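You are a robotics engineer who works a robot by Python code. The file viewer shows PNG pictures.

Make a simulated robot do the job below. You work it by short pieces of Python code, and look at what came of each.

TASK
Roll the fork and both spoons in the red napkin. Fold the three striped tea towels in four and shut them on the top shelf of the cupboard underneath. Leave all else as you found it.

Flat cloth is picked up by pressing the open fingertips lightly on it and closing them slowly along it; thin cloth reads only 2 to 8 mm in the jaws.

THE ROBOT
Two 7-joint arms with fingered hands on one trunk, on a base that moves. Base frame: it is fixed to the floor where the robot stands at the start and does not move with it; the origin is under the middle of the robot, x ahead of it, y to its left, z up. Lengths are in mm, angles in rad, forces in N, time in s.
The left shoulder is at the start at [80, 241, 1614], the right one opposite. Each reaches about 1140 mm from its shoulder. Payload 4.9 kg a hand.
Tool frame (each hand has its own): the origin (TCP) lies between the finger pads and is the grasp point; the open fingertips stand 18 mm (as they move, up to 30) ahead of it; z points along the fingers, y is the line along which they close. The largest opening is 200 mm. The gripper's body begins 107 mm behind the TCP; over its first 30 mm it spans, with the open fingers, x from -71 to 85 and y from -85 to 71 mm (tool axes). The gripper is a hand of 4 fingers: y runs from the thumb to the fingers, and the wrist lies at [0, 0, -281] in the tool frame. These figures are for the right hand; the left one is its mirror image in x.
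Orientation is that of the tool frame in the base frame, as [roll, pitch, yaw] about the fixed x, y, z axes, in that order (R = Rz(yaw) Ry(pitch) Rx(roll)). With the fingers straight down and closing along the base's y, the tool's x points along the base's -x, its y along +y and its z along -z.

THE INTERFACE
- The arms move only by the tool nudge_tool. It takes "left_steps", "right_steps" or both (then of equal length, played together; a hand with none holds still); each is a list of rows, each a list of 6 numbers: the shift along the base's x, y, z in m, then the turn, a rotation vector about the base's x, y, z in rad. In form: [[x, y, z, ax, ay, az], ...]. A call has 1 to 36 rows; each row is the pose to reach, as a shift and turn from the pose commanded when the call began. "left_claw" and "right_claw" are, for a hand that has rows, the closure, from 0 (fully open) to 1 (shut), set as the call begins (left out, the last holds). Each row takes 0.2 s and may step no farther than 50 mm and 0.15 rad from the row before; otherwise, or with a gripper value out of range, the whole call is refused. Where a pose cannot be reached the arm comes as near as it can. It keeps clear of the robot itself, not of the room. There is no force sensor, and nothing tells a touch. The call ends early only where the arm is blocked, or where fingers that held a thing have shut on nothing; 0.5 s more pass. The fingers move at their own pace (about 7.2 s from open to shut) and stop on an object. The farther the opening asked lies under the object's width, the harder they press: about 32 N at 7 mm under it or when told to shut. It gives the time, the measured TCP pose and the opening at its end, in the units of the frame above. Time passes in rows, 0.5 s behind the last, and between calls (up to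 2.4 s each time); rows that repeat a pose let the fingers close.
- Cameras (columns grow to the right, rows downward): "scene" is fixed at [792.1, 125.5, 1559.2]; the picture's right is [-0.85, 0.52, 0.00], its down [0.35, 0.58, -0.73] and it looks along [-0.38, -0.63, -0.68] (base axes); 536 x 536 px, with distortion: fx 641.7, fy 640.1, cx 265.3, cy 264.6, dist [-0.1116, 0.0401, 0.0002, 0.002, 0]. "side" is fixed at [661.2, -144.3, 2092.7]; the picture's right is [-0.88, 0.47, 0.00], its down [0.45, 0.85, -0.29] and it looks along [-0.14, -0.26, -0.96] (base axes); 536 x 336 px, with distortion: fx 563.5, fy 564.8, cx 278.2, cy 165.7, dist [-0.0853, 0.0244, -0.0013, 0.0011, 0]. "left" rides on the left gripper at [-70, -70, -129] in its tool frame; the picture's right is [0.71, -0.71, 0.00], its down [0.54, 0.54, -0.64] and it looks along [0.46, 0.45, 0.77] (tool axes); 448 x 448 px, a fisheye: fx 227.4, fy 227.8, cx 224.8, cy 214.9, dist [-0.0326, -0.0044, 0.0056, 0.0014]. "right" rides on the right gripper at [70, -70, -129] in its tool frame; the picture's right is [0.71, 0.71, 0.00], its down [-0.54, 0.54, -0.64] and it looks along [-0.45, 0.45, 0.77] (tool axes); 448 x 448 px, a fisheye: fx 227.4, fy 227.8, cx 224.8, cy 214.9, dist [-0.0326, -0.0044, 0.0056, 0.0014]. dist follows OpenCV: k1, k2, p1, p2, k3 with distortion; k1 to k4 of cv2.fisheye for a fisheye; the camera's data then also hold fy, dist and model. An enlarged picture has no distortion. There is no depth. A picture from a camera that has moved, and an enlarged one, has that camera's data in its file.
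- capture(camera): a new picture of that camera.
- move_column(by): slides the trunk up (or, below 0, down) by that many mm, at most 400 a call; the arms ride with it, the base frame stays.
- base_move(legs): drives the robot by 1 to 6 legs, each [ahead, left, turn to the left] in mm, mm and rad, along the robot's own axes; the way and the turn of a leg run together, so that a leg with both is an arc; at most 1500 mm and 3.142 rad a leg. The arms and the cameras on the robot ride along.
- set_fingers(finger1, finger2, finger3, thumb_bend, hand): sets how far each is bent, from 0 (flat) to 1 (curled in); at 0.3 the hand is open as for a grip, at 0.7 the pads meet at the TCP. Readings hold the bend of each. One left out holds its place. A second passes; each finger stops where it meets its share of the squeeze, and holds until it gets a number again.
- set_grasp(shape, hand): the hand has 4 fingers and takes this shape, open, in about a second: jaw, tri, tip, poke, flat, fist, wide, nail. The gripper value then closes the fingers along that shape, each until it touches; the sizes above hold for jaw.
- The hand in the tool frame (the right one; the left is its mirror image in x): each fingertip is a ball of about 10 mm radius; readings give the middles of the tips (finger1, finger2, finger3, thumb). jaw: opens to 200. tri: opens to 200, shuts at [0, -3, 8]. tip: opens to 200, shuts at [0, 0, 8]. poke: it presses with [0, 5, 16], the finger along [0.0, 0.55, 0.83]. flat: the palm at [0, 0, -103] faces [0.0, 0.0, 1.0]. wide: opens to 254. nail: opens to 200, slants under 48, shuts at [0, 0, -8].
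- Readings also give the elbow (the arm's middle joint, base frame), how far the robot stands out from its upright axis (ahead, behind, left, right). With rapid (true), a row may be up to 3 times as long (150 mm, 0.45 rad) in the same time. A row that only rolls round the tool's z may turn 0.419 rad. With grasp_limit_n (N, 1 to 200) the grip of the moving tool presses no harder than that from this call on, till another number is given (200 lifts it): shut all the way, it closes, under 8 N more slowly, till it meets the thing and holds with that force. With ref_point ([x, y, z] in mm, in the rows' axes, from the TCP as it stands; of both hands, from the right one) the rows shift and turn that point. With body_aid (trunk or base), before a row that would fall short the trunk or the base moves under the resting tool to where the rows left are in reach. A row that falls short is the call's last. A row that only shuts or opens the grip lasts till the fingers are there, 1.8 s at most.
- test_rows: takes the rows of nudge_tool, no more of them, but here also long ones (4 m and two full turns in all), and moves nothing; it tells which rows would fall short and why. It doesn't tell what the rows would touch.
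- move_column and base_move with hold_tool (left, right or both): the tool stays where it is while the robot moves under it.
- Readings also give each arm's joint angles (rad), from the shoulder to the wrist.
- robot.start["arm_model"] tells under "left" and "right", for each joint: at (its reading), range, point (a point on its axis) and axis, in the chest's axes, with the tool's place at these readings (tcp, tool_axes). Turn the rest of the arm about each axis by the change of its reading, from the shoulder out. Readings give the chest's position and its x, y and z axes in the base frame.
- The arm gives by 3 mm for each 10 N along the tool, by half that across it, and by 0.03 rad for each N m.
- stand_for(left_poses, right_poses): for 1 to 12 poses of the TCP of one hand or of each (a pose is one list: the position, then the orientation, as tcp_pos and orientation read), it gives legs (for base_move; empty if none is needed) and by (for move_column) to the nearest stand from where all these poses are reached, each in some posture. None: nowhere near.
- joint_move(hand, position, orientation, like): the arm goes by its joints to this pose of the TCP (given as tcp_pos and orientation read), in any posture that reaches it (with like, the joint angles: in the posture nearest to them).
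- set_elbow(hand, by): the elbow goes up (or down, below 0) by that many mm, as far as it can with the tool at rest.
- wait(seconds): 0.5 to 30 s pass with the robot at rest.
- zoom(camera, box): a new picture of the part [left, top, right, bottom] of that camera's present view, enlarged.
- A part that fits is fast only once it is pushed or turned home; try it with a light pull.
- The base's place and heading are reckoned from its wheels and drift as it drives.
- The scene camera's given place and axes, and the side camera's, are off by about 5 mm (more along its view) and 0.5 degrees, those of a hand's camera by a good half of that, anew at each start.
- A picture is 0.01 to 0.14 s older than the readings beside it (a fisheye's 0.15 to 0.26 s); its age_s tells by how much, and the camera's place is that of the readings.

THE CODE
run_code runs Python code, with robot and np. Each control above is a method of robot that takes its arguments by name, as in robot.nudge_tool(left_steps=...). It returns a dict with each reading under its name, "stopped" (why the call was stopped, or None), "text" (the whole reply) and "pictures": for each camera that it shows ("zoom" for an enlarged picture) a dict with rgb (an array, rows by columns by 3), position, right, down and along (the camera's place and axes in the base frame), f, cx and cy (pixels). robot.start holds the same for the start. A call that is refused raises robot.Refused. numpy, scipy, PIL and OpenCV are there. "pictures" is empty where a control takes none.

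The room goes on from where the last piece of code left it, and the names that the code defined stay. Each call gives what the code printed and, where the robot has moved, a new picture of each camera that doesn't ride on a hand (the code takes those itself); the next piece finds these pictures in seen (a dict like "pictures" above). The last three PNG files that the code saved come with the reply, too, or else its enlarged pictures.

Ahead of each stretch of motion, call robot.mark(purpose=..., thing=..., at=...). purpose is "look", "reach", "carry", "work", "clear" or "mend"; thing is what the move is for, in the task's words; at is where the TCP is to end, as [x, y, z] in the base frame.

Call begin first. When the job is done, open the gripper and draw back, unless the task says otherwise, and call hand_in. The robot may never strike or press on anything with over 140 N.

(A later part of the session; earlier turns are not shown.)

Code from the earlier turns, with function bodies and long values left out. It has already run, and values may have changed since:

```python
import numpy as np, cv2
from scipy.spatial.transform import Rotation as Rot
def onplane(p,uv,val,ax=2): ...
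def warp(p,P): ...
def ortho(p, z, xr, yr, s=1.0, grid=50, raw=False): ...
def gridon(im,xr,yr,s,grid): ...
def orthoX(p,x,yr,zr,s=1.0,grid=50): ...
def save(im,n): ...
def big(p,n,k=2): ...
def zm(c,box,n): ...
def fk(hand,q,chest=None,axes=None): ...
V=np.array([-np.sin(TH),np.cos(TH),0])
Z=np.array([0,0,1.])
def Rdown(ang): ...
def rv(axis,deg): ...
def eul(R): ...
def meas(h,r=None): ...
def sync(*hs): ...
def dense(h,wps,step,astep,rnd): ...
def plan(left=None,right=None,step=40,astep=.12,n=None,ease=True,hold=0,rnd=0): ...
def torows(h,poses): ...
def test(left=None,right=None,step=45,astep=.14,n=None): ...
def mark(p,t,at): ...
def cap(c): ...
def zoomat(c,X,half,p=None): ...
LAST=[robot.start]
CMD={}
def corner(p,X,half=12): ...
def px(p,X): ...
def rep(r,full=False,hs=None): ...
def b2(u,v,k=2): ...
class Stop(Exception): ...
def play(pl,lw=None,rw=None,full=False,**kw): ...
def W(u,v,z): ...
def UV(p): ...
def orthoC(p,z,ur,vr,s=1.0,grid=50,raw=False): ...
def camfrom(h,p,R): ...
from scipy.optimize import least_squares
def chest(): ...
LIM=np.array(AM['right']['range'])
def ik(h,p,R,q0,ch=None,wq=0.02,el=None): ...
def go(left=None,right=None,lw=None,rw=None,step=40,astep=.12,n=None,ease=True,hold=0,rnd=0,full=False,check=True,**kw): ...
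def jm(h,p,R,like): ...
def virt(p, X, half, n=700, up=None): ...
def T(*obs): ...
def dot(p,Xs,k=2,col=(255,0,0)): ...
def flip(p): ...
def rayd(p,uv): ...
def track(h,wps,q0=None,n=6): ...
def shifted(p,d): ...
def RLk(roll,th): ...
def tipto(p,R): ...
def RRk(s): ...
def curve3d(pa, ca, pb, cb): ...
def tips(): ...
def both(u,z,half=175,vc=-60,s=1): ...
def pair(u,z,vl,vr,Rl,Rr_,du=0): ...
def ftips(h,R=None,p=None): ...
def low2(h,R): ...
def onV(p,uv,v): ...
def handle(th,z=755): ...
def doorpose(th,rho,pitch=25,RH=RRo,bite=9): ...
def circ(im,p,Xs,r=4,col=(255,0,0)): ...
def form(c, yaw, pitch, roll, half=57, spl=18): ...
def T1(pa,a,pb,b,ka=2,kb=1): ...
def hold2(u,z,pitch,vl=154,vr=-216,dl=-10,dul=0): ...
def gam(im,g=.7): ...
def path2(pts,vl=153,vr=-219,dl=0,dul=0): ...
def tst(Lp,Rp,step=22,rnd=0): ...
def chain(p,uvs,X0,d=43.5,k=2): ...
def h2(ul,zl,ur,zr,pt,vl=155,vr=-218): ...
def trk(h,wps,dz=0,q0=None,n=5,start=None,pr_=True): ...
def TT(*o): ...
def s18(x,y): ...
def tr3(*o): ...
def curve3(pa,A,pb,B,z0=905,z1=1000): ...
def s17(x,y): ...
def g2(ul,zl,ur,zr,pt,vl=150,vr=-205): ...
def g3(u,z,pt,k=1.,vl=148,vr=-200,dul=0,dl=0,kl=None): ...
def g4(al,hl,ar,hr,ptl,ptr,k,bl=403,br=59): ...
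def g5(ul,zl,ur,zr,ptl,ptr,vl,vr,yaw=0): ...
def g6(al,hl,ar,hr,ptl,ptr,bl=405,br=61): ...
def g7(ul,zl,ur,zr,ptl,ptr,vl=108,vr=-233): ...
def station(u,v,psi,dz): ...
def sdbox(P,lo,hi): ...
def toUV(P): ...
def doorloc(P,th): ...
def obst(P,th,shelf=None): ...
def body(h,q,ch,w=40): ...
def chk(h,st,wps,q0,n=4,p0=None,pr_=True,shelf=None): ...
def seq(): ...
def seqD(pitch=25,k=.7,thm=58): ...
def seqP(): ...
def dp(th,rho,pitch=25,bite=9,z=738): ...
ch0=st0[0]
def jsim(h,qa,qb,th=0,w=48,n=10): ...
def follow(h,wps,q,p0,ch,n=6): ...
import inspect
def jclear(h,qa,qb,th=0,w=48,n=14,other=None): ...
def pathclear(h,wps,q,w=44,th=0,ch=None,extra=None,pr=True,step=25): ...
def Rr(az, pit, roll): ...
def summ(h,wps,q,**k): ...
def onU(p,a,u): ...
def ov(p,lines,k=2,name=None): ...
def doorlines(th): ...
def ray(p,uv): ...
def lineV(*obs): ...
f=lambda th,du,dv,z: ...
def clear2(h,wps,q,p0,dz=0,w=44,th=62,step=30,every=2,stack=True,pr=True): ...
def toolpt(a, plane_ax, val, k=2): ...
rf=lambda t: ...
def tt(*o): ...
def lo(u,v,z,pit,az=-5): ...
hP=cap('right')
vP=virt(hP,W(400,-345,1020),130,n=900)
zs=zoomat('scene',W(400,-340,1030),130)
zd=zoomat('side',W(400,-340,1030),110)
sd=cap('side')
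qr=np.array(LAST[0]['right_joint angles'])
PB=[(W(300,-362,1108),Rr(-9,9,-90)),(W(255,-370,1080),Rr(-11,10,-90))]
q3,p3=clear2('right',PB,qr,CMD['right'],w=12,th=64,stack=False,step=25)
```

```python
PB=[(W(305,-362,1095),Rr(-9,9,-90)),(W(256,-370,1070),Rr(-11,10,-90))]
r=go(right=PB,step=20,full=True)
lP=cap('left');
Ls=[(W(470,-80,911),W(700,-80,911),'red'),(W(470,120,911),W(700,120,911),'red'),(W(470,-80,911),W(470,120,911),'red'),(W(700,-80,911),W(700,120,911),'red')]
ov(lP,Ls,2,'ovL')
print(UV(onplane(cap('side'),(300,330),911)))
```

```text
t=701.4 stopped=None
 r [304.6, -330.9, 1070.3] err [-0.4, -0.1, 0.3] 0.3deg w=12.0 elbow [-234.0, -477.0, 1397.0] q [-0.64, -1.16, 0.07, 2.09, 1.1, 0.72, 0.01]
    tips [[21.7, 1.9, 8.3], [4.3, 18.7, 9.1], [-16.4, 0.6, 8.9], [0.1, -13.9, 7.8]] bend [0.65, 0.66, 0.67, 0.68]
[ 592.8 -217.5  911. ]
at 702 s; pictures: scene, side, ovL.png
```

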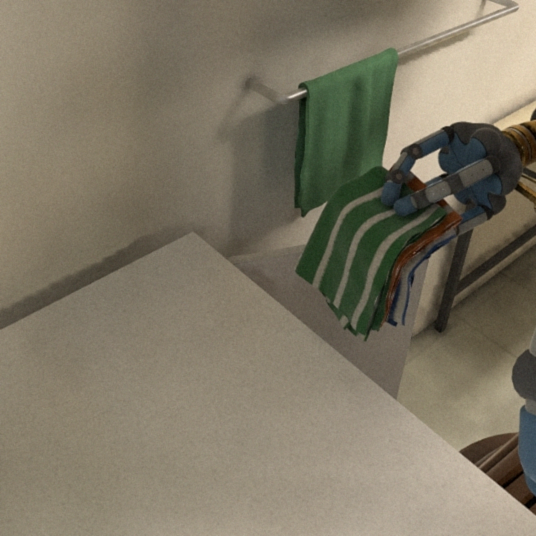

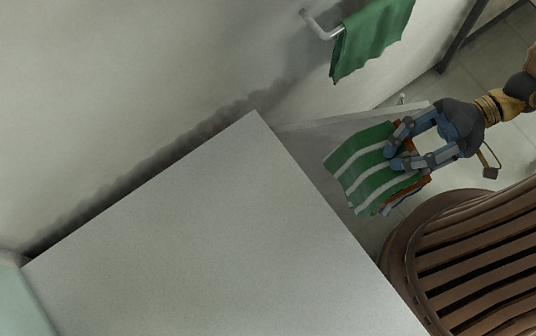

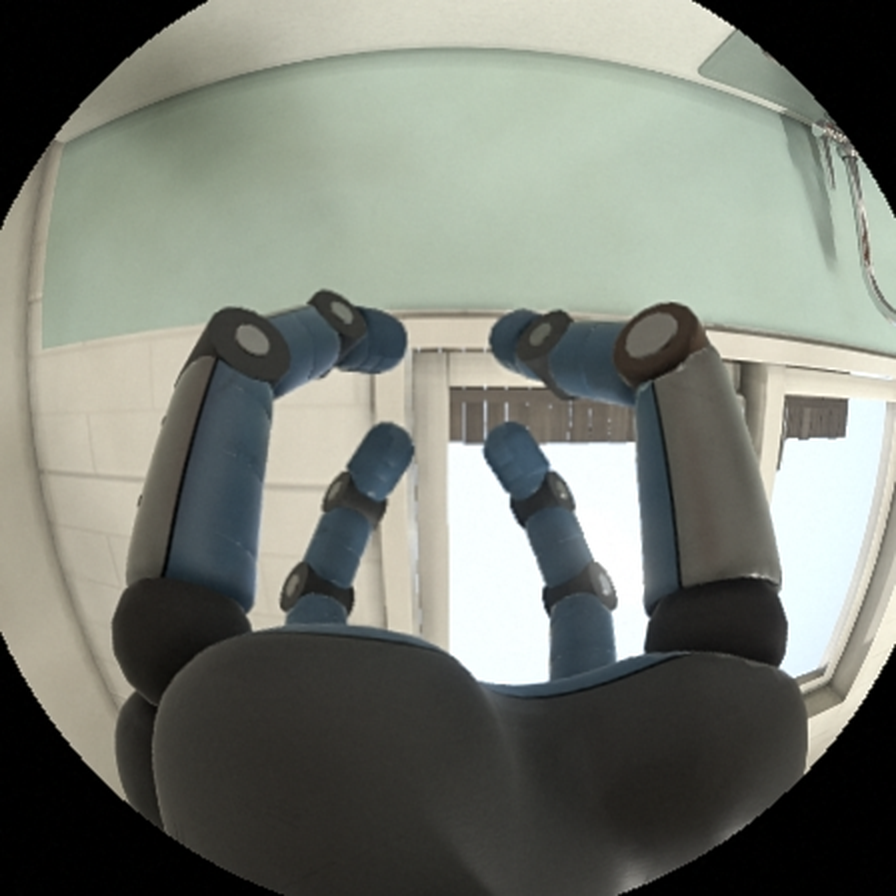

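```python
qr=np.array(LAST[0]['right_joint angles']);dz=-362
p4=(CMD['right'][0]+Z*dz,CMD['right'][1])
for d_ in (0,-120,-240,dz):
    P,r_,pts=body('right',qr,station(0,0,0,d_)[0],12);print(d_,UV(pts[3]).round(),sorted({k:int((v-r_).min()) for k,v in obst(P,64).items()}.items(),key=lambda x:x[1])[:3])
PI=[(W(400,-390,708),Rr(-12,10,-90)),(W(560,-398,708),Rr(-11,10,-90)),(W(742,-398,706),Rr(-10,10,-90))]
q5,p5=clear2('right',PI,qr,p4,dz=dz,w=12,th=64,stack=False,every=2)
PLy=[(W(736,-400,678),Rr(-10,12,-90)),(W(703,-414,647),Rr(-11,16,-90)),(W(648,-432,618),Rr(-13,22,-90)),(W(612,-442,598),Rr(-14,26,-90)),(W(572,-448,568),Rr(-15,31,-90)),(W(550,-448,551),Rr(-15,35,-90))]
q6,p6=clear2('right',PLy,q5,p5,dz=dz,w=12,th=64,stack=False,every=2)
```

```text
0 [-233. -473. 1398.] [('top', 165), ('wall', 179), ('door', 199)]
-120 [-233. -473. 1278.] [('top', 111), ('door', 118), ('dish', 128)]
-240 [-233. -473. 1158.] [('door', 75), ('rail', 94), ('top', 97)]
-362 [-233. -473. 1036.] [('door', 65), ('rail', 94), ('dish', 110)]
1 [ 313 -378  708] q [-0.25 -1.1   0.17  2.09  0.81  0.46  0.27] e0 el [-285 -337 1012] wr [  42 -323  757] door:63 dish:135 top:138
3 [ 370 -386  708] q [-0.2  -0.98  0.22  2.09  0.84  0.32  0.21] e0 el [-258 -314  968] wr [  99 -329  757] door:59 dish:95 top:109
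5 [ 427 -391  708] q [-0.14 -0.84  0.25  2.07  0.85  0.18  0.16] e0 el [-221 -289  924] wr [ 156 -335  757] dish:54 door:64 top:92
7 [ 484 -394  708] q [-0.07 -0.7   0.26  2.04  0.84  0.05  0.12] e0 el [-175 -266  884] wr [ 213 -339  757] dish:41 sideL:56 top:76
9 [ 541 -397  708] q [ 0.   -0.56  0.24  1.98  0.81 -0.06  0.1 ] e0 el [-122 -247  852] wr [ 270 -344  757] sideL:23 dish:45 ceil:59
11 [ 599 -398  708] q [ 0.08 -0.42  0.2   1.91  0.76 -0.13  0.1 ] e0 el [ -66 -234  828] wr [ 327 -346  756] sideL:23 dish:46 ceil:59
13 [ 656 -398  707] q [ 0.16 -0.3   0.14  1.82  0.69 -0.17  0.13] e0 el [  -9 -229  812] wr [ 384 -348  756] sideL:24 dish:47 ceil:56
15 [ 713 -398  706] q [ 0.21 -0.17  0.07  1.72  0.61 -0.19  0.18] e0 el [  46 -233  804] wr [ 441 -349  755] sideL:25 ceil:41 dish:48
16 [ 742 -398  706] q [ 0.23 -0.11  0.05  1.66  0.57 -0.19  0.22] e0 el [  73 -238  803] wr [ 470 -350  755] sideL:25 ceil:38 top:47
  worst [('sideL', 23), ('ceil', 38), ('dish', 41), ('top', 47), ('door', 59)]
1 [ 716 -409  659] q [ 0.22 -0.14  0.08  1.63  0.6  -0.21  0.18] e0 el [  59 -236  804] wr [ 448 -359  729] sideL:35 dish:58 ceil:66
3 [ 669 -425  629] q [ 0.28 -0.21  0.07  1.68  0.53 -0.28  0.24] e0 el [  30 -226  806] wr [ 411 -369  724] sideL:49 dish:72 shelf:74
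5 [ 620 -440  602] q [ 0.33 -0.28  0.09  1.73  0.49 -0.36  0.28] e0 el [   3 -215  810] wr [ 373 -379  722] shelf:52 sideL:62 dish:85
7 [ 573 -448  569] q [ 0.36 -0.33  0.11  1.74  0.46 -0.43  0.29] e0 el [ -19 -205  815] wr [ 340 -386  713] shelf:25 sideL:70 dish:93
8 [ 550 -448  551] q [ 0.37 -0.35  0.11  1.76  0.43 -0.5   0.31] e0 el [ -26 -200  818] wr [ 328 -388  712] shelf:9 sideL:71 dish:94
  worst [('shelf', 9), ('sideL', 27), ('dish', 50), ('ceil', 55), ('top', 61)]
at 702 s; pictures: none, as the robot has not moved
```

```python
print(ch0[0],station(0,0,-8,0)[0][0])
src=inspect.getsource(clear2).replace('station(0,0,0,dz)','station(0,0,-8,dz)');exec(src)
for d_ in (0,-120,-240,-300,dz):
    P,r_,pts=body('right',qr,station(0,0,-8,d_)[0],12);print(d_,UV(pts[3]).round(),sorted({k:int((v-r_).min()) for k,v in obst(P,64).items()}.items(),key=lambda x:x[1])[:3])
    P,r_,pts=body('left',np.array(LAST[0]['left_joint angles']),station(0,0,-8,d_)[0],48);print('   left',UV(pts[3]).round(),sorted({k:int((v-r_).min()) for k,v in obst(P,64).items()}.items(),key=lambda x:x[1])[:3])
q5,p5=clear2('right',PI,qr,p4,dz=dz,w=12,th=64,stack=False,every=2)
q6,p6=clear2('right',PLy,q5,p5,dz=dz,w=12,th=64,stack=False,every=2)
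```

```text
[ 1.02919579e+00 -1.41751930e+00  1.61300000e+03] [ 4.000e+00 -1.000e+00  1.613e+03]
0 [-297. -436. 1398.] [('door', 178), ('top', 197), ('rtowel', 200)]
   left [ 194.  181. 1173.] [('top', 260), ('dish', 284), ('sideL', 485)]
-120 [-297. -436. 1278.] [('door', 83), ('top', 153), ('rail', 176)]
   left [ 194.  181. 1053.] [('top', 174), ('dish', 187), ('sideL', 375)]
-240 [-297. -436. 1158.] [('door', 59), ('rail', 129), ('top', 140)]
   left [194. 181. 933.] [('top', 112), ('dish', 117), ('sideL', 274)]
-300 [-297. -436. 1098.] [('door', 59), ('rail', 123), ('top', 148)]
   left [194. 181. 873.] [('top', 80), ('dish', 86), ('sideL', 230)]
-362 [-297. -436. 1036.] [('door', 59), ('rail', 130), ('dish', 164)]
   left [194. 181. 811.] [('top', 44), ('dish', 55), ('sideL', 193)]
1 [ 313 -378  708] q [-0.61 -1.06  0.16  2.1   1.21  0.59 -0.08] e0 el [-280 -421 1000] wr [  42 -323  757] door:62 dish:135 top:138
3 [ 370 -386  708] q [-0.58 -0.95  0.23  2.09  1.32  0.47 -0.2 ] e0 el [-256 -399  959] wr [  99 -329  757] door:46 dish:95 top:109
5 [ 427 -391  708] q [-0.54 -0.82  0.29  2.06  1.47  0.35 -0.37] e0 el [-224 -374  918] wr [ 156 -335  757] door:39 dish:54 top:92
7 [ 484 -394  708] q [-0.57 -0.7   0.36  2.01  1.7   0.29 -0.61] e0 el [-181 -368  885] wr [ 213 -339  757] door:33 dish:41 sideL:56
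9 [ 541 -397  708] q [-0.71 -0.6   0.47  1.95  1.91  0.31 -0.8 ] e0 el [-129 -382  862] wr [ 270 -344  757] door:19 sideL:23 dish:45
11 [ 599 -398  708] q [-0.86 -0.5   0.62  1.87  2.06  0.32 -0.93] e0 el [ -76 -388  844] wr [ 327 -346  756] door:9 sideL:23 dish:46
13 [ 656 -398  707] q [-1.04 -0.41  0.8   1.77  2.17  0.31 -1.06] e0 el [ -23 -382  830] wr [ 384 -348  756] door:7 sideL:24 dish:47
15 [ 713 -398  706] q [-1.28 -0.31  1.07  1.66  2.28  0.27 -1.19] e0 el [  32 -369  821] wr [ 441 -349  755] door:16 sideL:25 ceil:42
16 [ 742 -398  706] q [-1.47 -0.28  1.27  1.59  2.31  0.26 -1.23] e0 el [  60 -364  819] wr [ 470 -350  755] door:19 sideL:25 ceil:37
  worst [('door', 7), ('sideL', 23), ('ceil', 37), ('dish', 41), ('top', 43)]
1 [ 716 -409  659] q [-1.39 -0.32  1.16  1.56  2.33  0.28 -1.19] e0 el [  45 -377  823] wr [ 448 -359  729] door:5 sideL:35 dish:58
3 [ 669 -425  629] q [-1.31 -0.43  0.99  1.62  2.41  0.38 -1.16] e0 el [  14 -413  837] wr [ 411 -369  724] door:-19 sideL:49 dish:72
5 [ 620 -440  602] q [-1.25 -0.53  0.87  1.68  2.5   0.47 -1.15] e0 el [ -15 -444  854] wr [ 373 -379  722] door:-46 shelf:52 sideL:62
7 [ 573 -448  569] q [-1.22 -0.61  0.79  1.7   2.58  0.53 -1.14] e0 el [ -36 -465  869] wr [ 340 -386  713] door:-50 shelf:25 sideL:70
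8 [ 550 -448  551] q [-1.24 -0.66  0.76  1.72  2.67  0.57 -1.16] e0 el [ -40 -482  880] wr [ 328 -388  712] door:-64 shelf:9 sideL:71
  worst [('door', -64), ('shelf', 9), ('sideL', 27), ('dish', 50), ('ceil', 53)]
at 702 s; pictures: none, as the robot has not moved
```

```python
r=robot.move_column(by=dz);LAST[0]=r
for h in CMD: CMD[h]=(CMD[h][0]+Z*dz,CMD[h][1])
rep(r,True,hs=['left','right']);print(r['chest position'],r['text'][:200] if r['stopped'] else '')
hQ=cap('right');big(hQ,'hQ')
```

```text
t=707.6 stopped=None
 l [631.0, 109.4, 997.7] err [0.0, 0.5, -0.3] 0.2deg w=47.0 elbow [165.0, 203.0, 813.0] q [-0.36, 0.12, -0.13, 2.46, -0.53, -1.62, -0.45]
    tips [[-34.1, 0.1, 8.4], [0.0, 33.9, 8.0], [33.1, -0.3, 8.3], [-0.3, -33.7, 7.8]] bend [0.6, 0.61, 0.6, 0.61]
 r [304.1, -331.0, 708.3] err [-0.9, -0.2, 0.3] 0.3deg w=12.0 elbow [-235.0, -476.0, 1035.0] q [-0.63, -1.16, 0.07, 2.09, 1.1, 0.72, 0.02]
    tips [[21.7, 1.9, 8.3], [4.3, 18.7, 9.1], [-16.4, 0.6, 8.9], [0.1, -13.9, 7.8]] bend [0.65, 0.66, 0.67, 0.68]
[1.0, -1.7, 1251.7]
at 708 s; pictures: scene, side, hQ.png
```

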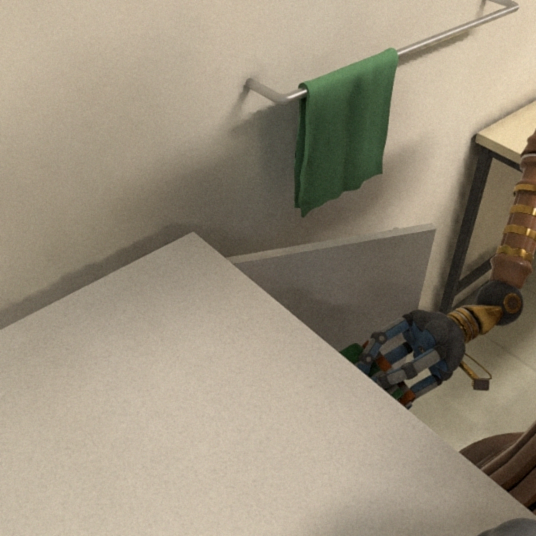

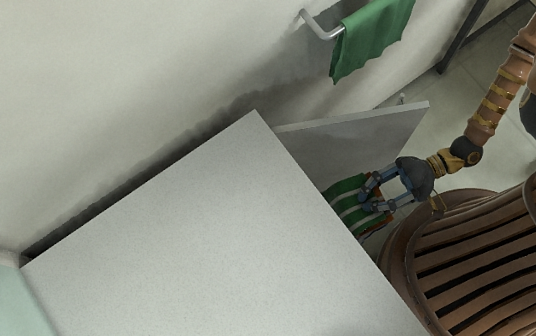

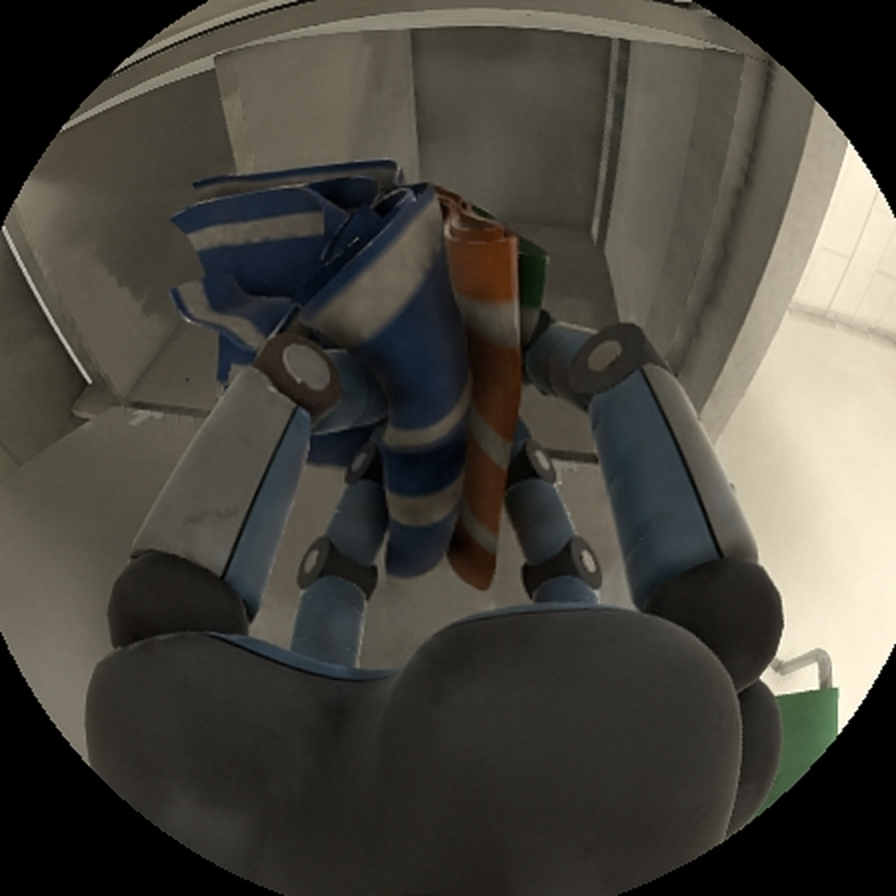

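```python
def cup(zs_=518):
    c=[(457,-229),(985,-229),(985,-630),(457,-630)]
    L=[(W(*c[i],zs_),W(*c[(i+1)%4],zs_),'red') for i in range(4)]
    L+=[(W(441,-229,zs_),W(441,-229,855),'cyan'),(W(441,-229,855),W(441,-630,855),'cyan'),(W(441,-630,zs_),W(441,-630,855),'cyan')]
    return L
ov(hQ,cup(),2,'ovQ')
r=go(right=[(W(430,-391,708),Rr(-12,10,-90))],step=25,full=True)
print(UV(np.array(r['right_elbow'])))
hR=cap('right');ov(hR,cup(),2,'ovR')
```

```text
t=710.6 stopped=None
 r [480.0, -327.5, 707.8] err [-0.2, -0.1, -0.2] 0.3deg w=12.0 elbow [-172.0, -394.0, 913.0] q [-0.51, -0.8, 0.28, 2.06, 1.45, 0.33, -0.39]
    tips [[21.7, 1.9, 8.3], [4.3, 18.7, 9.1], [-16.4, 0.6, 8.9], [0.1, -13.9, 7.8]] bend [0.65, 0.66, 0.67, 0.68]
[-225.2 -366.2  913. ]
at 711 s; pictures: scene, side, ovQ.png, ovR.png
```

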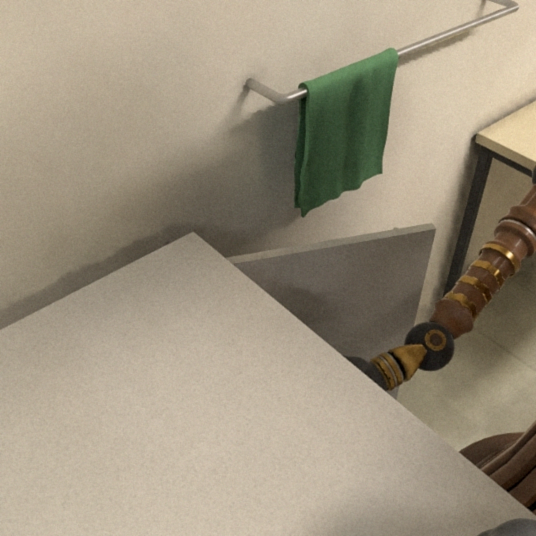

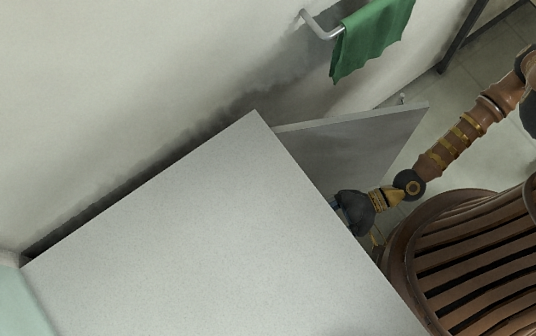

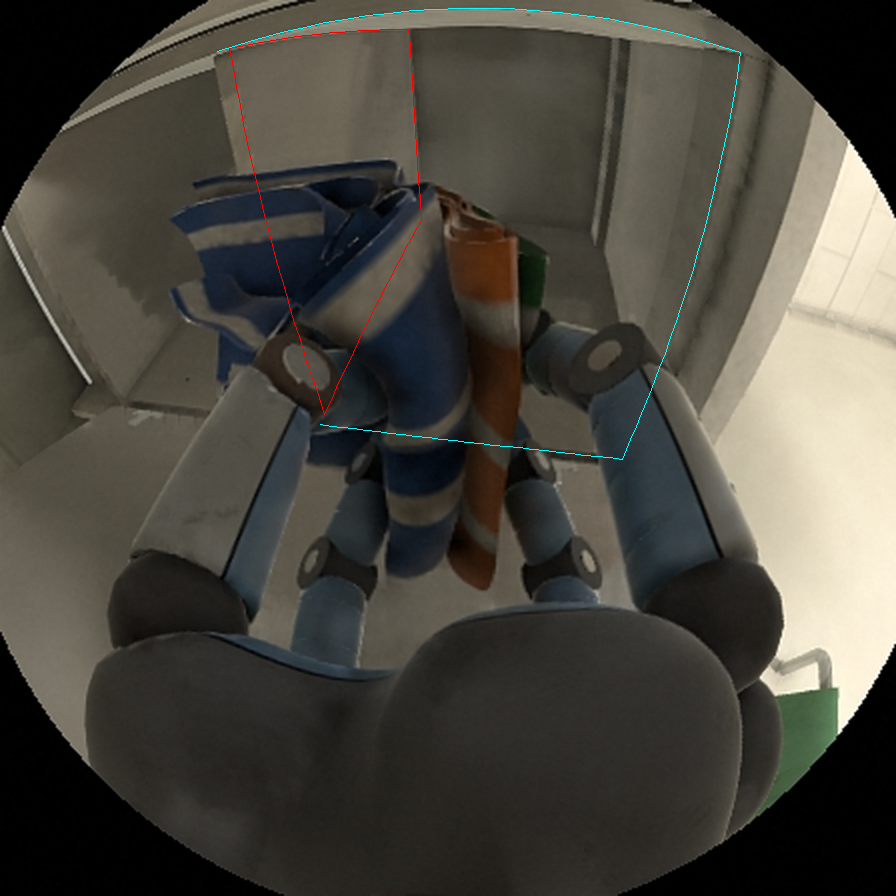

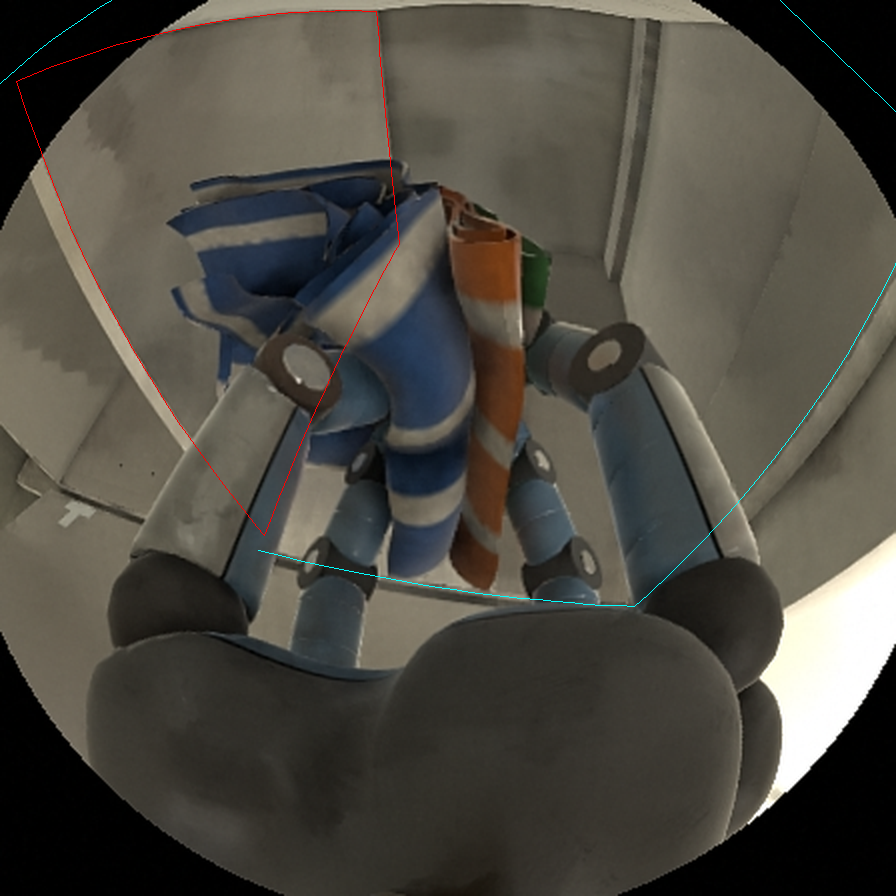

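```python
qr=np.array(LAST[0]['right_joint angles']);chL=station(0,0,-8,dz)[0]
def swivel(q,p,R,ch,vt):
    def fr(x):
        t,Rt,pts,_=fk('right',x,*ch);return np.r_[(t-p)/10,Rot.from_matrix(Rt@R.T).as_rotvec()*30,(pts[3]@V-vt)/100,1e-3*(x-q)]
    x=least_squares(fr,q,bounds=(LIM[:,0]-.02,LIM[:,1]+.02)).x;return x,UV(fk('right',x,*ch)[2][3])
import io,contextlib
for vt in (-366,-340,-320,-300,-280,-250,-220):
    x,el=swivel(qr,*CMD['right'],chL,vt);print(vt,x.round(2),el)
    b=io.StringIO()
    with contextlib.redirect_stdout(b):
        q5,p5=clear2('right',PI[1:],x,CMD['right'],dz=dz,w=12,th=64,stack=False,every=4)
        q6,p6=clear2('right',PLy,q5,p5,dz=dz,w=12,th=64,stack=False,every=4)
    L=b.getvalue().split('\n');print('   '+'\n   '.join([l[l.find('el ['):] if 'el [' in l else l for l in L if l]))
```

```text
-366 [-0.52 -0.81  0.29  2.06  1.47  0.33 -0.39] [-222.9 -366.   914.1]
   el [-128 -379  861] wr [ 272 -344  757] door:20 sideL:23 dish:45
   el [ -22 -380  829] wr [ 385 -348  756] door:9 sideL:24 dish:47
   el [  60 -362  819] wr [ 470 -350  755] door:21 sideL:25 ceil:37
     worst [('door', 9), ('sideL', 23), ('ceil', 37), ('dish', 41), ('top', 44)]
   el [  14 -412  836] wr [ 411 -369  724] door:-18 sideL:49 dish:72
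   el [ -36 -463  868] wr [ 340 -386  713] door:-49 shelf:25 sideL:70
   el [ -40 -480  880] wr [ 328 -388  712] door:-63 shelf:9 sideL:71
     worst [('door', -63), ('shelf', 9), ('sideL', 27), ('dish', 50), ('ceil', 53)]
-340 [-0.43 -0.79  0.27  2.06  1.4   0.26 -0.36] [-226.4 -340.   908.7]
   el [-130 -365  857] wr [ 272 -344  757] sideL:23 door:29 dish:45
   el [ -23 -372  827] wr [ 385 -348  756] door:16 sideL:24 dish:47
   el [  60 -355  817] wr [ 470 -350  755] sideL:25 door:28 ceil:37
     worst [('door', 16), ('sideL', 23), ('ceil', 37), ('dish', 41), ('top', 44)]
   el [  12 -404  834] wr [ 411 -369  724] door:-12 sideL:49 dish:72
   el [ -39 -456  865] wr [ 340 -386  713] door:-45 shelf:25 sideL:70
   el [ -44 -473  876] wr [ 328 -388  712] door:-60 shelf:9 sideL:71
     worst [('door', -60), ('shelf', 9), ('sideL', 27), ('dish', 50), ('ceil', 53)]
-320 [-0.36 -0.78  0.26  2.06  1.33  0.21 -0.31] [-227.7 -320.   904.8]
   el [-131 -357  855] wr [ 272 -344  757] sideL:23 door:33 dish:45
   el [ -23 -368  826] wr [ 385 -348  756] door:20 sideL:24 dish:47
   el [  59 -351  816] wr [ 470 -350  755] sideL:25 door:32 ceil:37
     worst [('door', 20), ('sideL', 23), ('ceil', 37), ('dish', 41), ('top', 44)]
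   el [  11 -400  832] wr [ 411 -369  724] door:-9 sideL:49 dish:72
   el [ -41 -452  863] wr [ 340 -386  713] door:-43 shelf:25 sideL:70
   el [ -45 -469  874] wr [ 328 -388  712] door:-58 shelf:9 sideL:71
     worst [('door', -58), ('shelf', 9), ('sideL', 27), ('dish', 50), ('ceil', 54)]
-300 [-0.3  -0.76  0.24  2.06  1.23  0.16 -0.23] [-227.9 -300.   901.2]
   el [-131 -357  855] wr [ 272 -344  757] sideL:23 door:33 dish:45
   el [ -23 -368  826] wr [ 385 -348  756] door:20 sideL:24 dish:47
   el [  59 -351  816] wr [ 470 -350  755] sideL:25 door:31 ceil:37
     worst [('door', 20), ('sideL', 23), ('ceil', 37), ('dish', 41), ('top', 44)]
   el [  11 -400  832] wr [ 411 -369  724] door:-9 sideL:49 dish:72
   el [ -41 -452  863] wr [ 340 -386  713] door:-43 shelf:25 sideL:70
   el [ -45 -469  874] wr [ 328 -388  712] door:-58 shelf:9 sideL:71
     worst [('door', -58), ('shelf', 9), ('sideL', 27), ('dish', 50), ('ceil', 54)]
-280 [-0.23 -0.75  0.23  2.06  1.04  0.11 -0.07] [-226.9 -280.   897.9]
   el [-117 -222  835] wr [ 272 -344  757] sideL:23 dish:45 ceil:59
   el [  -6 -220  807] wr [ 385 -348  756] sideL:24 dish:47 ceil:56
   el [  71 -248  804] wr [ 470 -350  755] sideL:25 ceil:38 top:47
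     worst [('sideL', 23), ('ceil', 38), ('dish', 41), ('top', 47), ('door', 73)]
   el [  29 -228  804] wr [ 411 -369  724] sideL:49 dish:72 shelf:74
   el [ -17 -199  810] wr [ 340 -386  713] shelf:25 sideL:70 dish:93
   el [ -24 -193  812] wr [ 328 -388  712] shelf:9 sideL:71 dish:94
     worst [('shelf', 9), ('sideL', 27), ('dish', 50), ('ceil', 55), ('top', 61)]
-250 [-0.12 -0.74  0.2   2.06  0.29  0.06  0.64] [-223.2 -250.   893.4]
   el [-125 -256  837] wr [ 272 -344  757] sideL:23 dish:45 ceil:59
   el [ -17 -259  808] wr [ 385 -348  756] sideL:24 dish:47 ceil:55
   el [  68 -258  804] wr [ 470 -350  755] sideL:25 ceil:38 top:47
     worst [('sideL', 23), ('ceil', 38), ('dish', 41), ('top', 47), ('door', 76)]
   el [  19 -258  804] wr [ 411 -369  724] sideL:49 dish:72 shelf:74
   el [ -40 -253  812] wr [ 340 -386  713] shelf:25 sideL:70 door:91
   el [ -50 -252  814] wr [ 328 -388  712] shelf:9 sideL:71 door:86
     worst [('shelf', 9), ('sideL', 27), ('dish', 50), ('ceil', 55), ('top', 61)]
-220 [-0.01 -0.72  0.17  2.06 -0.82  0.09  1.71] [-216.8 -220.   889.5]
   el [-131 -294  842] wr [ 272 -344  757] sideL:23 dish:45 ceil:59
   el [ -25 -320  815] wr [ 385 -348  756] sideL:24 dish:47 ceil:55
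   el [  60 -308  808] wr [ 470 -350  755] sideL:25 ceil:38 top:47
     worst [('sideL', 23), ('ceil', 38), ('dish', 41), ('top', 47), ('door', 58)]
   el [   7 -344  816] wr [ 411 -369  724] door:36 sideL:49 dish:72
   el [ -55 -387  838] wr [ 340 -386  713] door:-2 shelf:25 sideL:70
   el [ -64 -403  847] wr [ 328 -388  712] door:-14 shelf:9 sideL:71
     worst [('door', -14), ('shelf', 9), ('sideL', 27), ('dish', 50), ('ceil', 54)]
at 711 s; pictures: none, as the robot has not moved
```

```python
r=robot.set_elbow(hand='right',by=-18);rep(r,True,hs=['right']);print(UV(np.array(r['right_elbow'])),r['text'].split('\n')[0][:200])
qr=np.array(r['right_joint angles'])
q5,p5=clear2('right',PI[1:],qr,CMD['right'],dz=dz,w=12,th=64,stack=False,every=2)
q6,p6=clear2('right',PLy,q5,p5,dz=dz,w=12,th=64,stack=False,every=3)
```

```text
t=713.2 stopped=None
 r [479.8, -327.0, 708.2] err [-0.4, 0.4, 0.2] 0.1deg w=12.0 elbow [-187.0, -318.0, 898.0] q [-0.25, -0.76, 0.22, 2.06, 1.13, 0.13, -0.16]
    tips [[21.7, 1.9, 8.3], [4.3, 18.7, 9.1], [-16.4, 0.6, 8.9], [0.1, -13.9, 7.8]] bend [0.65, 0.66, 0.67, 0.68]
[-229.4 -288.9  898. ] t: 713.2
1 [ 487 -394  708] q [-0.08 -0.61  0.19  2.01  1.09 -0.04 -0.2 ] e0 el [-174 -242  861] wr [ 216 -339  757] dish:41 sideL:53 top:76
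3 [ 543 -397  708] q [ 0.08 -0.47  0.1   1.95  0.99 -0.15 -0.17] e0 el [-115 -215  834] wr [ 272 -344  757] sideL:23 dish:45 ceil:59
5 [ 600 -398  708] q [ 0.2  -0.35 -0.    1.87  0.87 -0.2  -0.1 ] e0 el [ -58 -209  817] wr [ 328 -346  756] sideL:23 dish:46 ceil:59
7 [ 657 -398  707] q [ 0.31 -0.23 -0.12  1.77  0.74 -0.21  0.01] e0 el [  -5 -216  807] wr [ 385 -348  756] sideL:24 dish:47 ceil:56
9 [ 714 -398  706] q [ 0.39 -0.11 -0.25  1.66  0.57 -0.19  0.18] e0 el [  46 -234  803] wr [ 442 -349  755] sideL:25 ceil:41 dish:48
10 [ 742 -398  706] q [ 0.41 -0.04 -0.29  1.59  0.46 -0.18  0.31] e0 el [  71 -247  804] wr [ 470 -350  755] sideL:25 ceil:38 top:47
  worst [('sideL', 23), ('ceil', 38), ('dish', 41), ('top', 47), ('door', 72)]
2 [ 694 -417  642] q [ 0.42 -0.11 -0.23  1.58  0.52 -0.24  0.22] e0 el [  45 -234  803] wr [ 430 -364  724] sideL:42 dish:65 ceil:73
5 [ 620 -440  602] q [ 0.47 -0.22 -0.17  1.68  0.46 -0.38  0.23] e0 el [   5 -208  807] wr [ 373 -379  722] shelf:52 sideL:62 dish:85
8 [ 550 -448  551] q [ 0.51 -0.29 -0.13  1.72  0.4  -0.53  0.25] e0 el [ -21 -188  812] wr [ 328 -388  712] shelf:9 sideL:71 dish:94
  worst [('shelf', 9), ('sideL', 27), ('dish', 50), ('ceil', 55), ('top', 61)]
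at 713 s; pictures: scene, side
```

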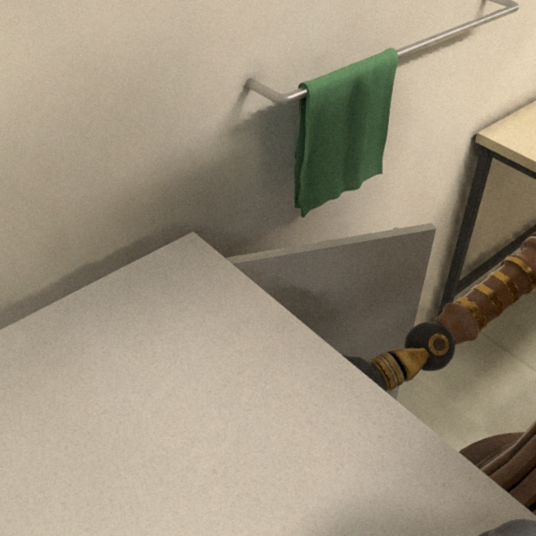

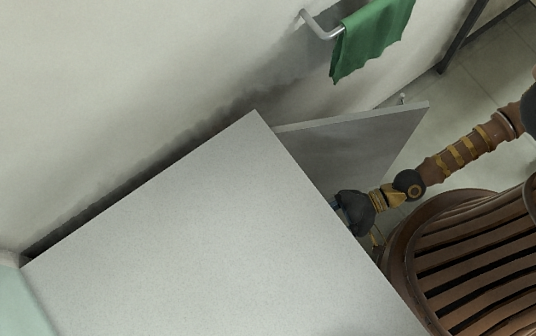

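```python
r=go(right=[PI[1]],step=25,full=True);print(UV(np.array(r['right_elbow'])))
qr=np.array(r['right_joint angles'])
q5,p5=clear2('right',PI[2:],qr,CMD['right'],dz=dz,w=12,th=64,stack=False,every=2)
q6,p6=clear2('right',PLy,q5,p5,dz=dz,w=12,th=64,stack=False,every=3)
hS=cap('right');ov(hS,cup(),2,'ovS')
```

```text
t=715.7 stopped=None
 r [609.7, -316.0, 708.3] err [-0.2, 0.2, 0.3] 0.1deg w=12.0 elbow [-69.0, -221.0, 828.0] q [0.14, -0.43, 0.05, 1.93, 0.98, -0.18, -0.19]
    tips [[21.7, 1.9, 8.3], [4.3, 18.7, 9.1], [-16.4, 0.6, 8.9], [0.1, -13.9, 7.8]] bend [0.65, 0.67, 0.67, 0.68]
[ -99.1 -209.2  828. ]
1 [ 612 -398  707] q [ 0.25 -0.32 -0.05  1.85  0.86 -0.21 -0.11] e0 el [ -46 -206  814] wr [ 340 -347  756] sideL:24 dish:47 ceil:59
3 [ 664 -398  707] q [ 0.35 -0.21 -0.16  1.76  0.74 -0.21  0.  ] e0 el [   2 -215  806] wr [ 392 -348  756] sideL:24 dish:47 ceil:52
5 [ 716 -398  706] q [ 0.43 -0.1  -0.28  1.65  0.58 -0.19  0.17] e0 el [  48 -234  803] wr [ 444 -349  755] sideL:25 ceil:41 dish:48
6 [ 742 -398  706] q [ 0.44 -0.04 -0.33  1.59  0.46 -0.18  0.3 ] e0 el [  71 -246  804] wr [ 470 -350  755] sideL:25 ceil:38 top:47
  worst [('sideL', 23), ('ceil', 38), ('dish', 46), ('top', 47), ('door', 123)]
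2 [ 694 -417  642] q [ 0.45 -0.11 -0.26  1.58  0.53 -0.24  0.2 ] e0 el [  45 -232  803] wr [ 430 -364  724] sideL:42 dish:65 ceil:73
5 [ 620 -440  602] q [ 0.5  -0.22 -0.2   1.68  0.47 -0.39  0.21] e0 el [   6 -205  807] wr [ 373 -379  722] shelf:52 sideL:62 dish:85
8 [ 550 -448  551] q [ 0.54 -0.3  -0.15  1.72  0.41 -0.53  0.23] e0 el [ -19 -184  812] wr [ 328 -388  712] shelf:9 sideL:71 dish:94
  worst [('shelf', 9), ('sideL', 27), ('dish', 50), ('ceil', 55), ('top', 61)]
at 716 s; pictures: scene, side, ovS.png
```

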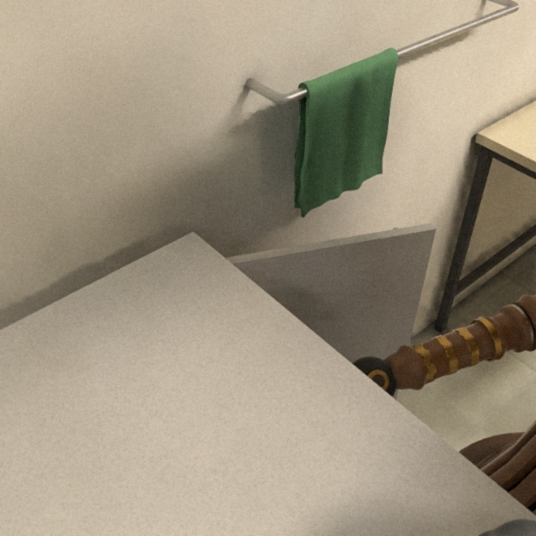

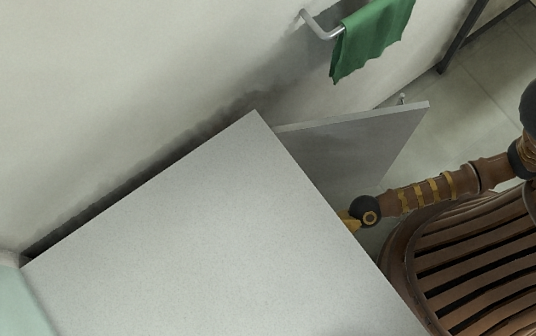

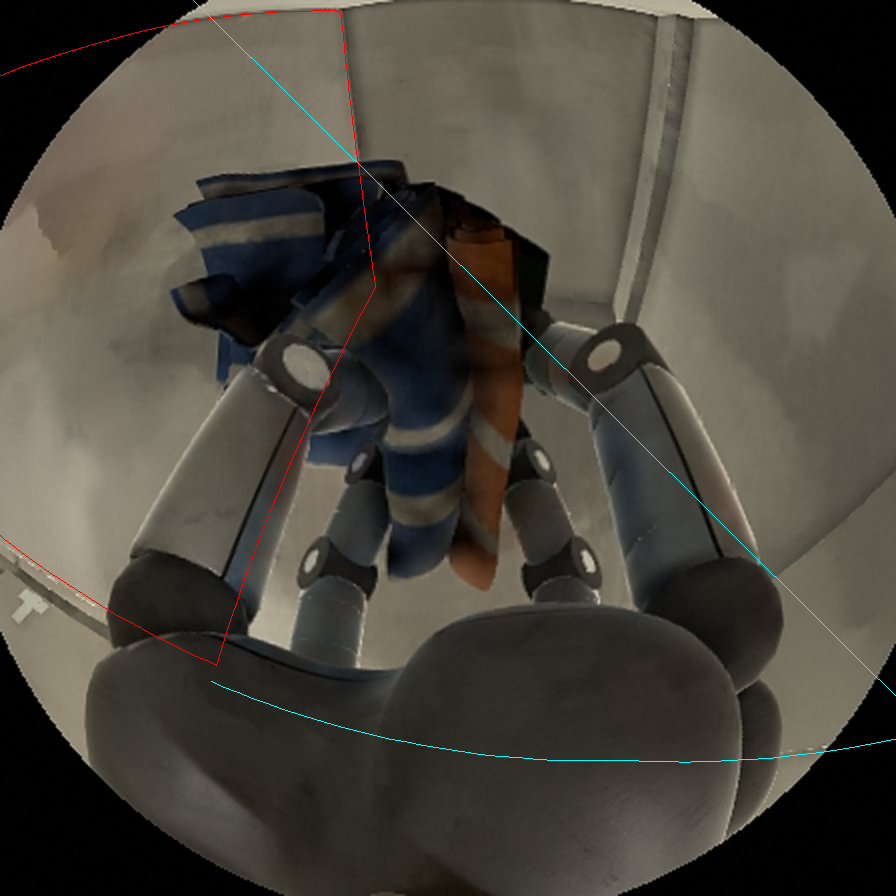

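```python
wp=[(W(720,-397,707),Rr(-10,10,-90)),(W(758,-396,696),Rr(-10,11,-90)),(W(754,-399,680),Rr(-10,12,-90)),(W(738,-408,664),Rr(-10,14,-90)),(W(718,-420,647),Rr(-11,16,-90))]
q5,p5=clear2('right',wp,qr,CMD['right'],dz=dz,w=12,th=64,stack=False,every=30)
r=go(right=wp,step=18,full=True);print(UV(np.array(r['right_elbow'])))
hT=cap('right');big(hT,'hT')
vT=virt(hT,CMD['right'][0]+W(50,10,-85),120,n=900);save(gam(vT['rgb']) if False else (255*(vT['rgb']/255.)**.6).astype('uint8'),'vT')
```

```text
8 [ 718 -420  647] q [ 0.44 -0.06 -0.27  1.53  0.53 -0.22  0.22] e0 el [  65 -245  803] wr [ 453 -368  724] sideL:46 ceil:68 dish:69
  worst [('sideL', 23), ('ceil', 41), ('dish', 46), ('top', 49), ('shelf', 88)]
t=720.3 stopped=None
 r [768.8, -315.5, 647.0] err [-0.7, 0.5, 0.0] 0.2deg w=12.0 elbow [95.0, -233.0, 802.0] q [0.53, -0.07, -0.36, 1.55, 0.52, -0.22, 0.22]
    tips [[21.7, 1.9, 8.3], [4.3, 18.7, 9.1], [-16.4, 0.6, 8.9], [0.1, -13.9, 7.8]] bend [0.65, 0.67, 0.67, 0.68]
[  61.6 -244.   802. ]
at 720 s; pictures: scene, side, hT.png, vT.png
```

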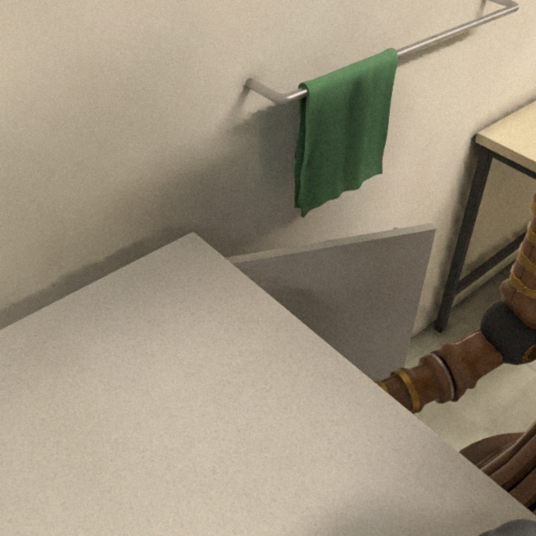

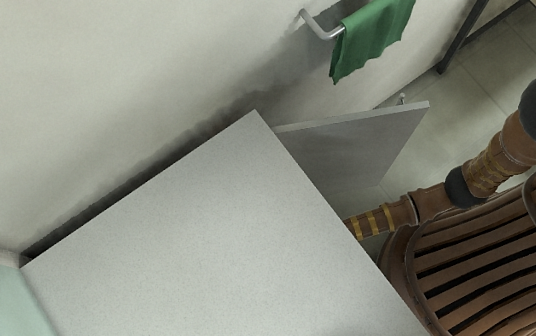

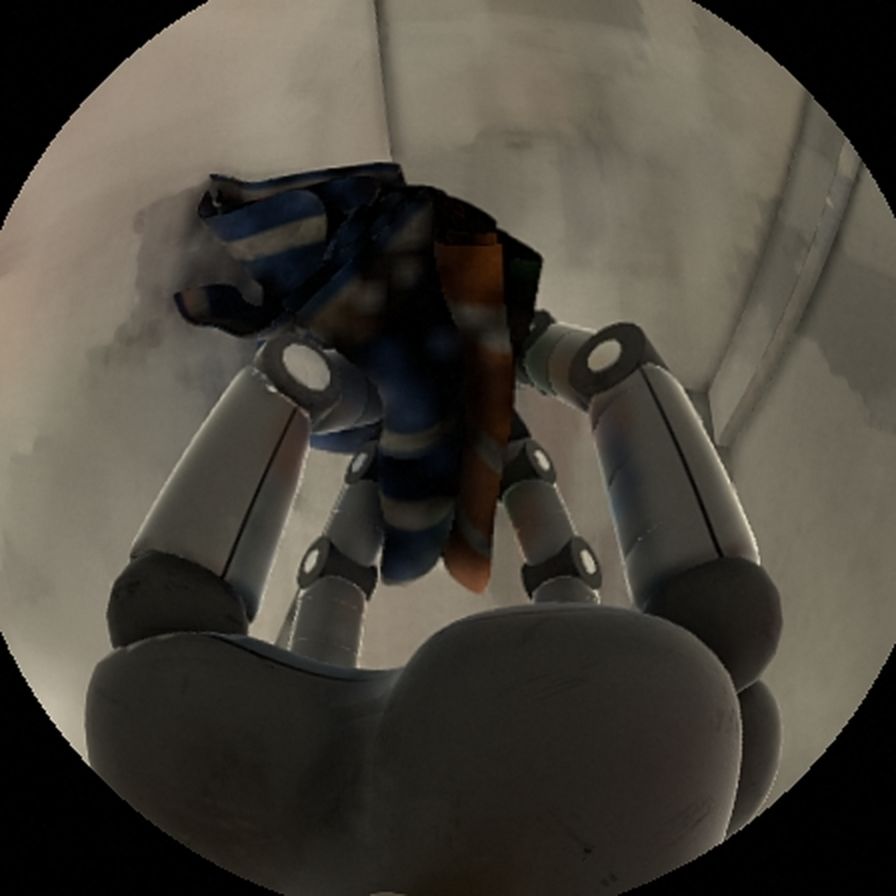

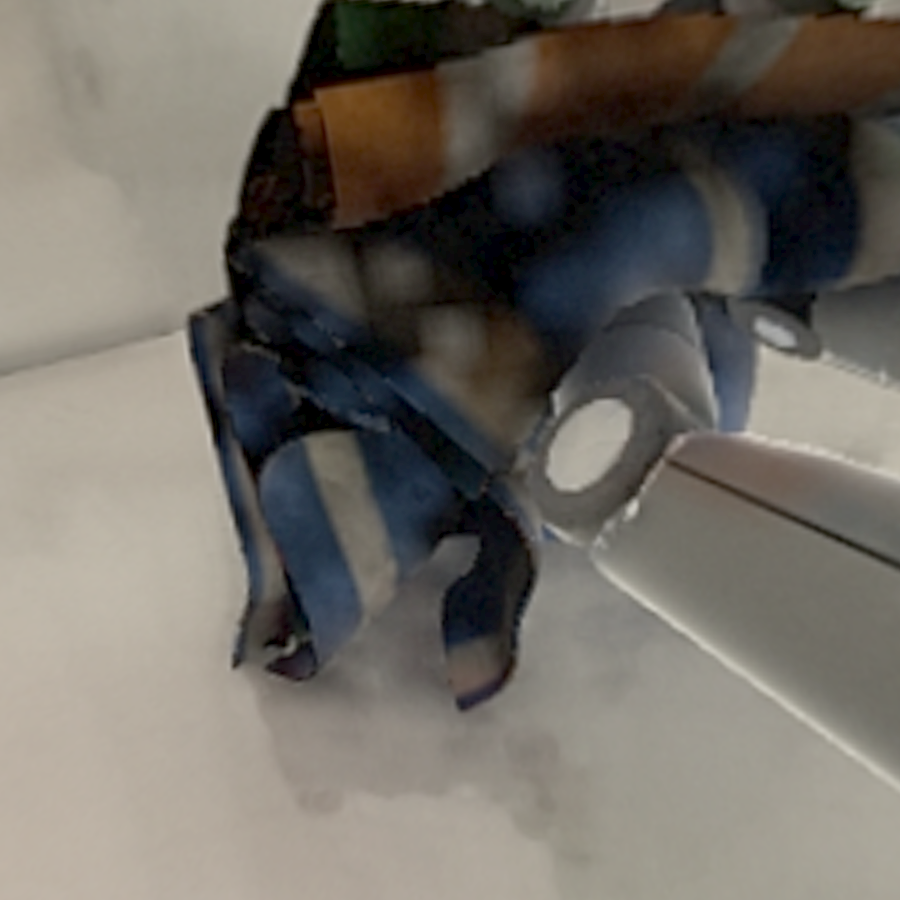

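```python
print('corner on shelf?',UV(onplane(vT,(460,708),518)),UV(onplane(vT,(236,668),518)),UV(onplane(vT,(300,678),518)))
wp=[(W(706,-432,636),Rr(-12,18,-90)),(W(692,-452,625),Rr(-13,20,-90))]
r=go(right=wp,step=10,full=True);print(UV(np.array(r['right_elbow'])))
def look(name,off=(55,10,-75),half=120):
    h=cap('right');v=virt(h,CMD['right'][0]+W(*off),half,n=900);save((255*(v['rgb']/255.)**.55).astype('uint8'),name);return h,v
hU,vU=look('vU')
```

```text
corner on shelf? [ 726.9 -383.3  518. ] [ 771.3 -344.2  518. ] [ 758.6 -356.   518. ]
t=722.8 stopped=None
 r [747.4, -350.7, 624.9] err [-0.8, 0.6, -0.1] 0.2deg w=12.0 elbow [87.0, -230.0, 802.0] q [0.56, -0.09, -0.32, 1.56, 0.5, -0.29, 0.22]
    tips [[21.7, 1.9, 8.3], [4.3, 18.7, 9.1], [-16.4, 0.6, 8.9], [0.1, -13.9, 7.8]] bend [0.65, 0.67, 0.67, 0.68]
[  54.1 -239.9  802. ]
at 723 s; pictures: scene, side, vU.png
```

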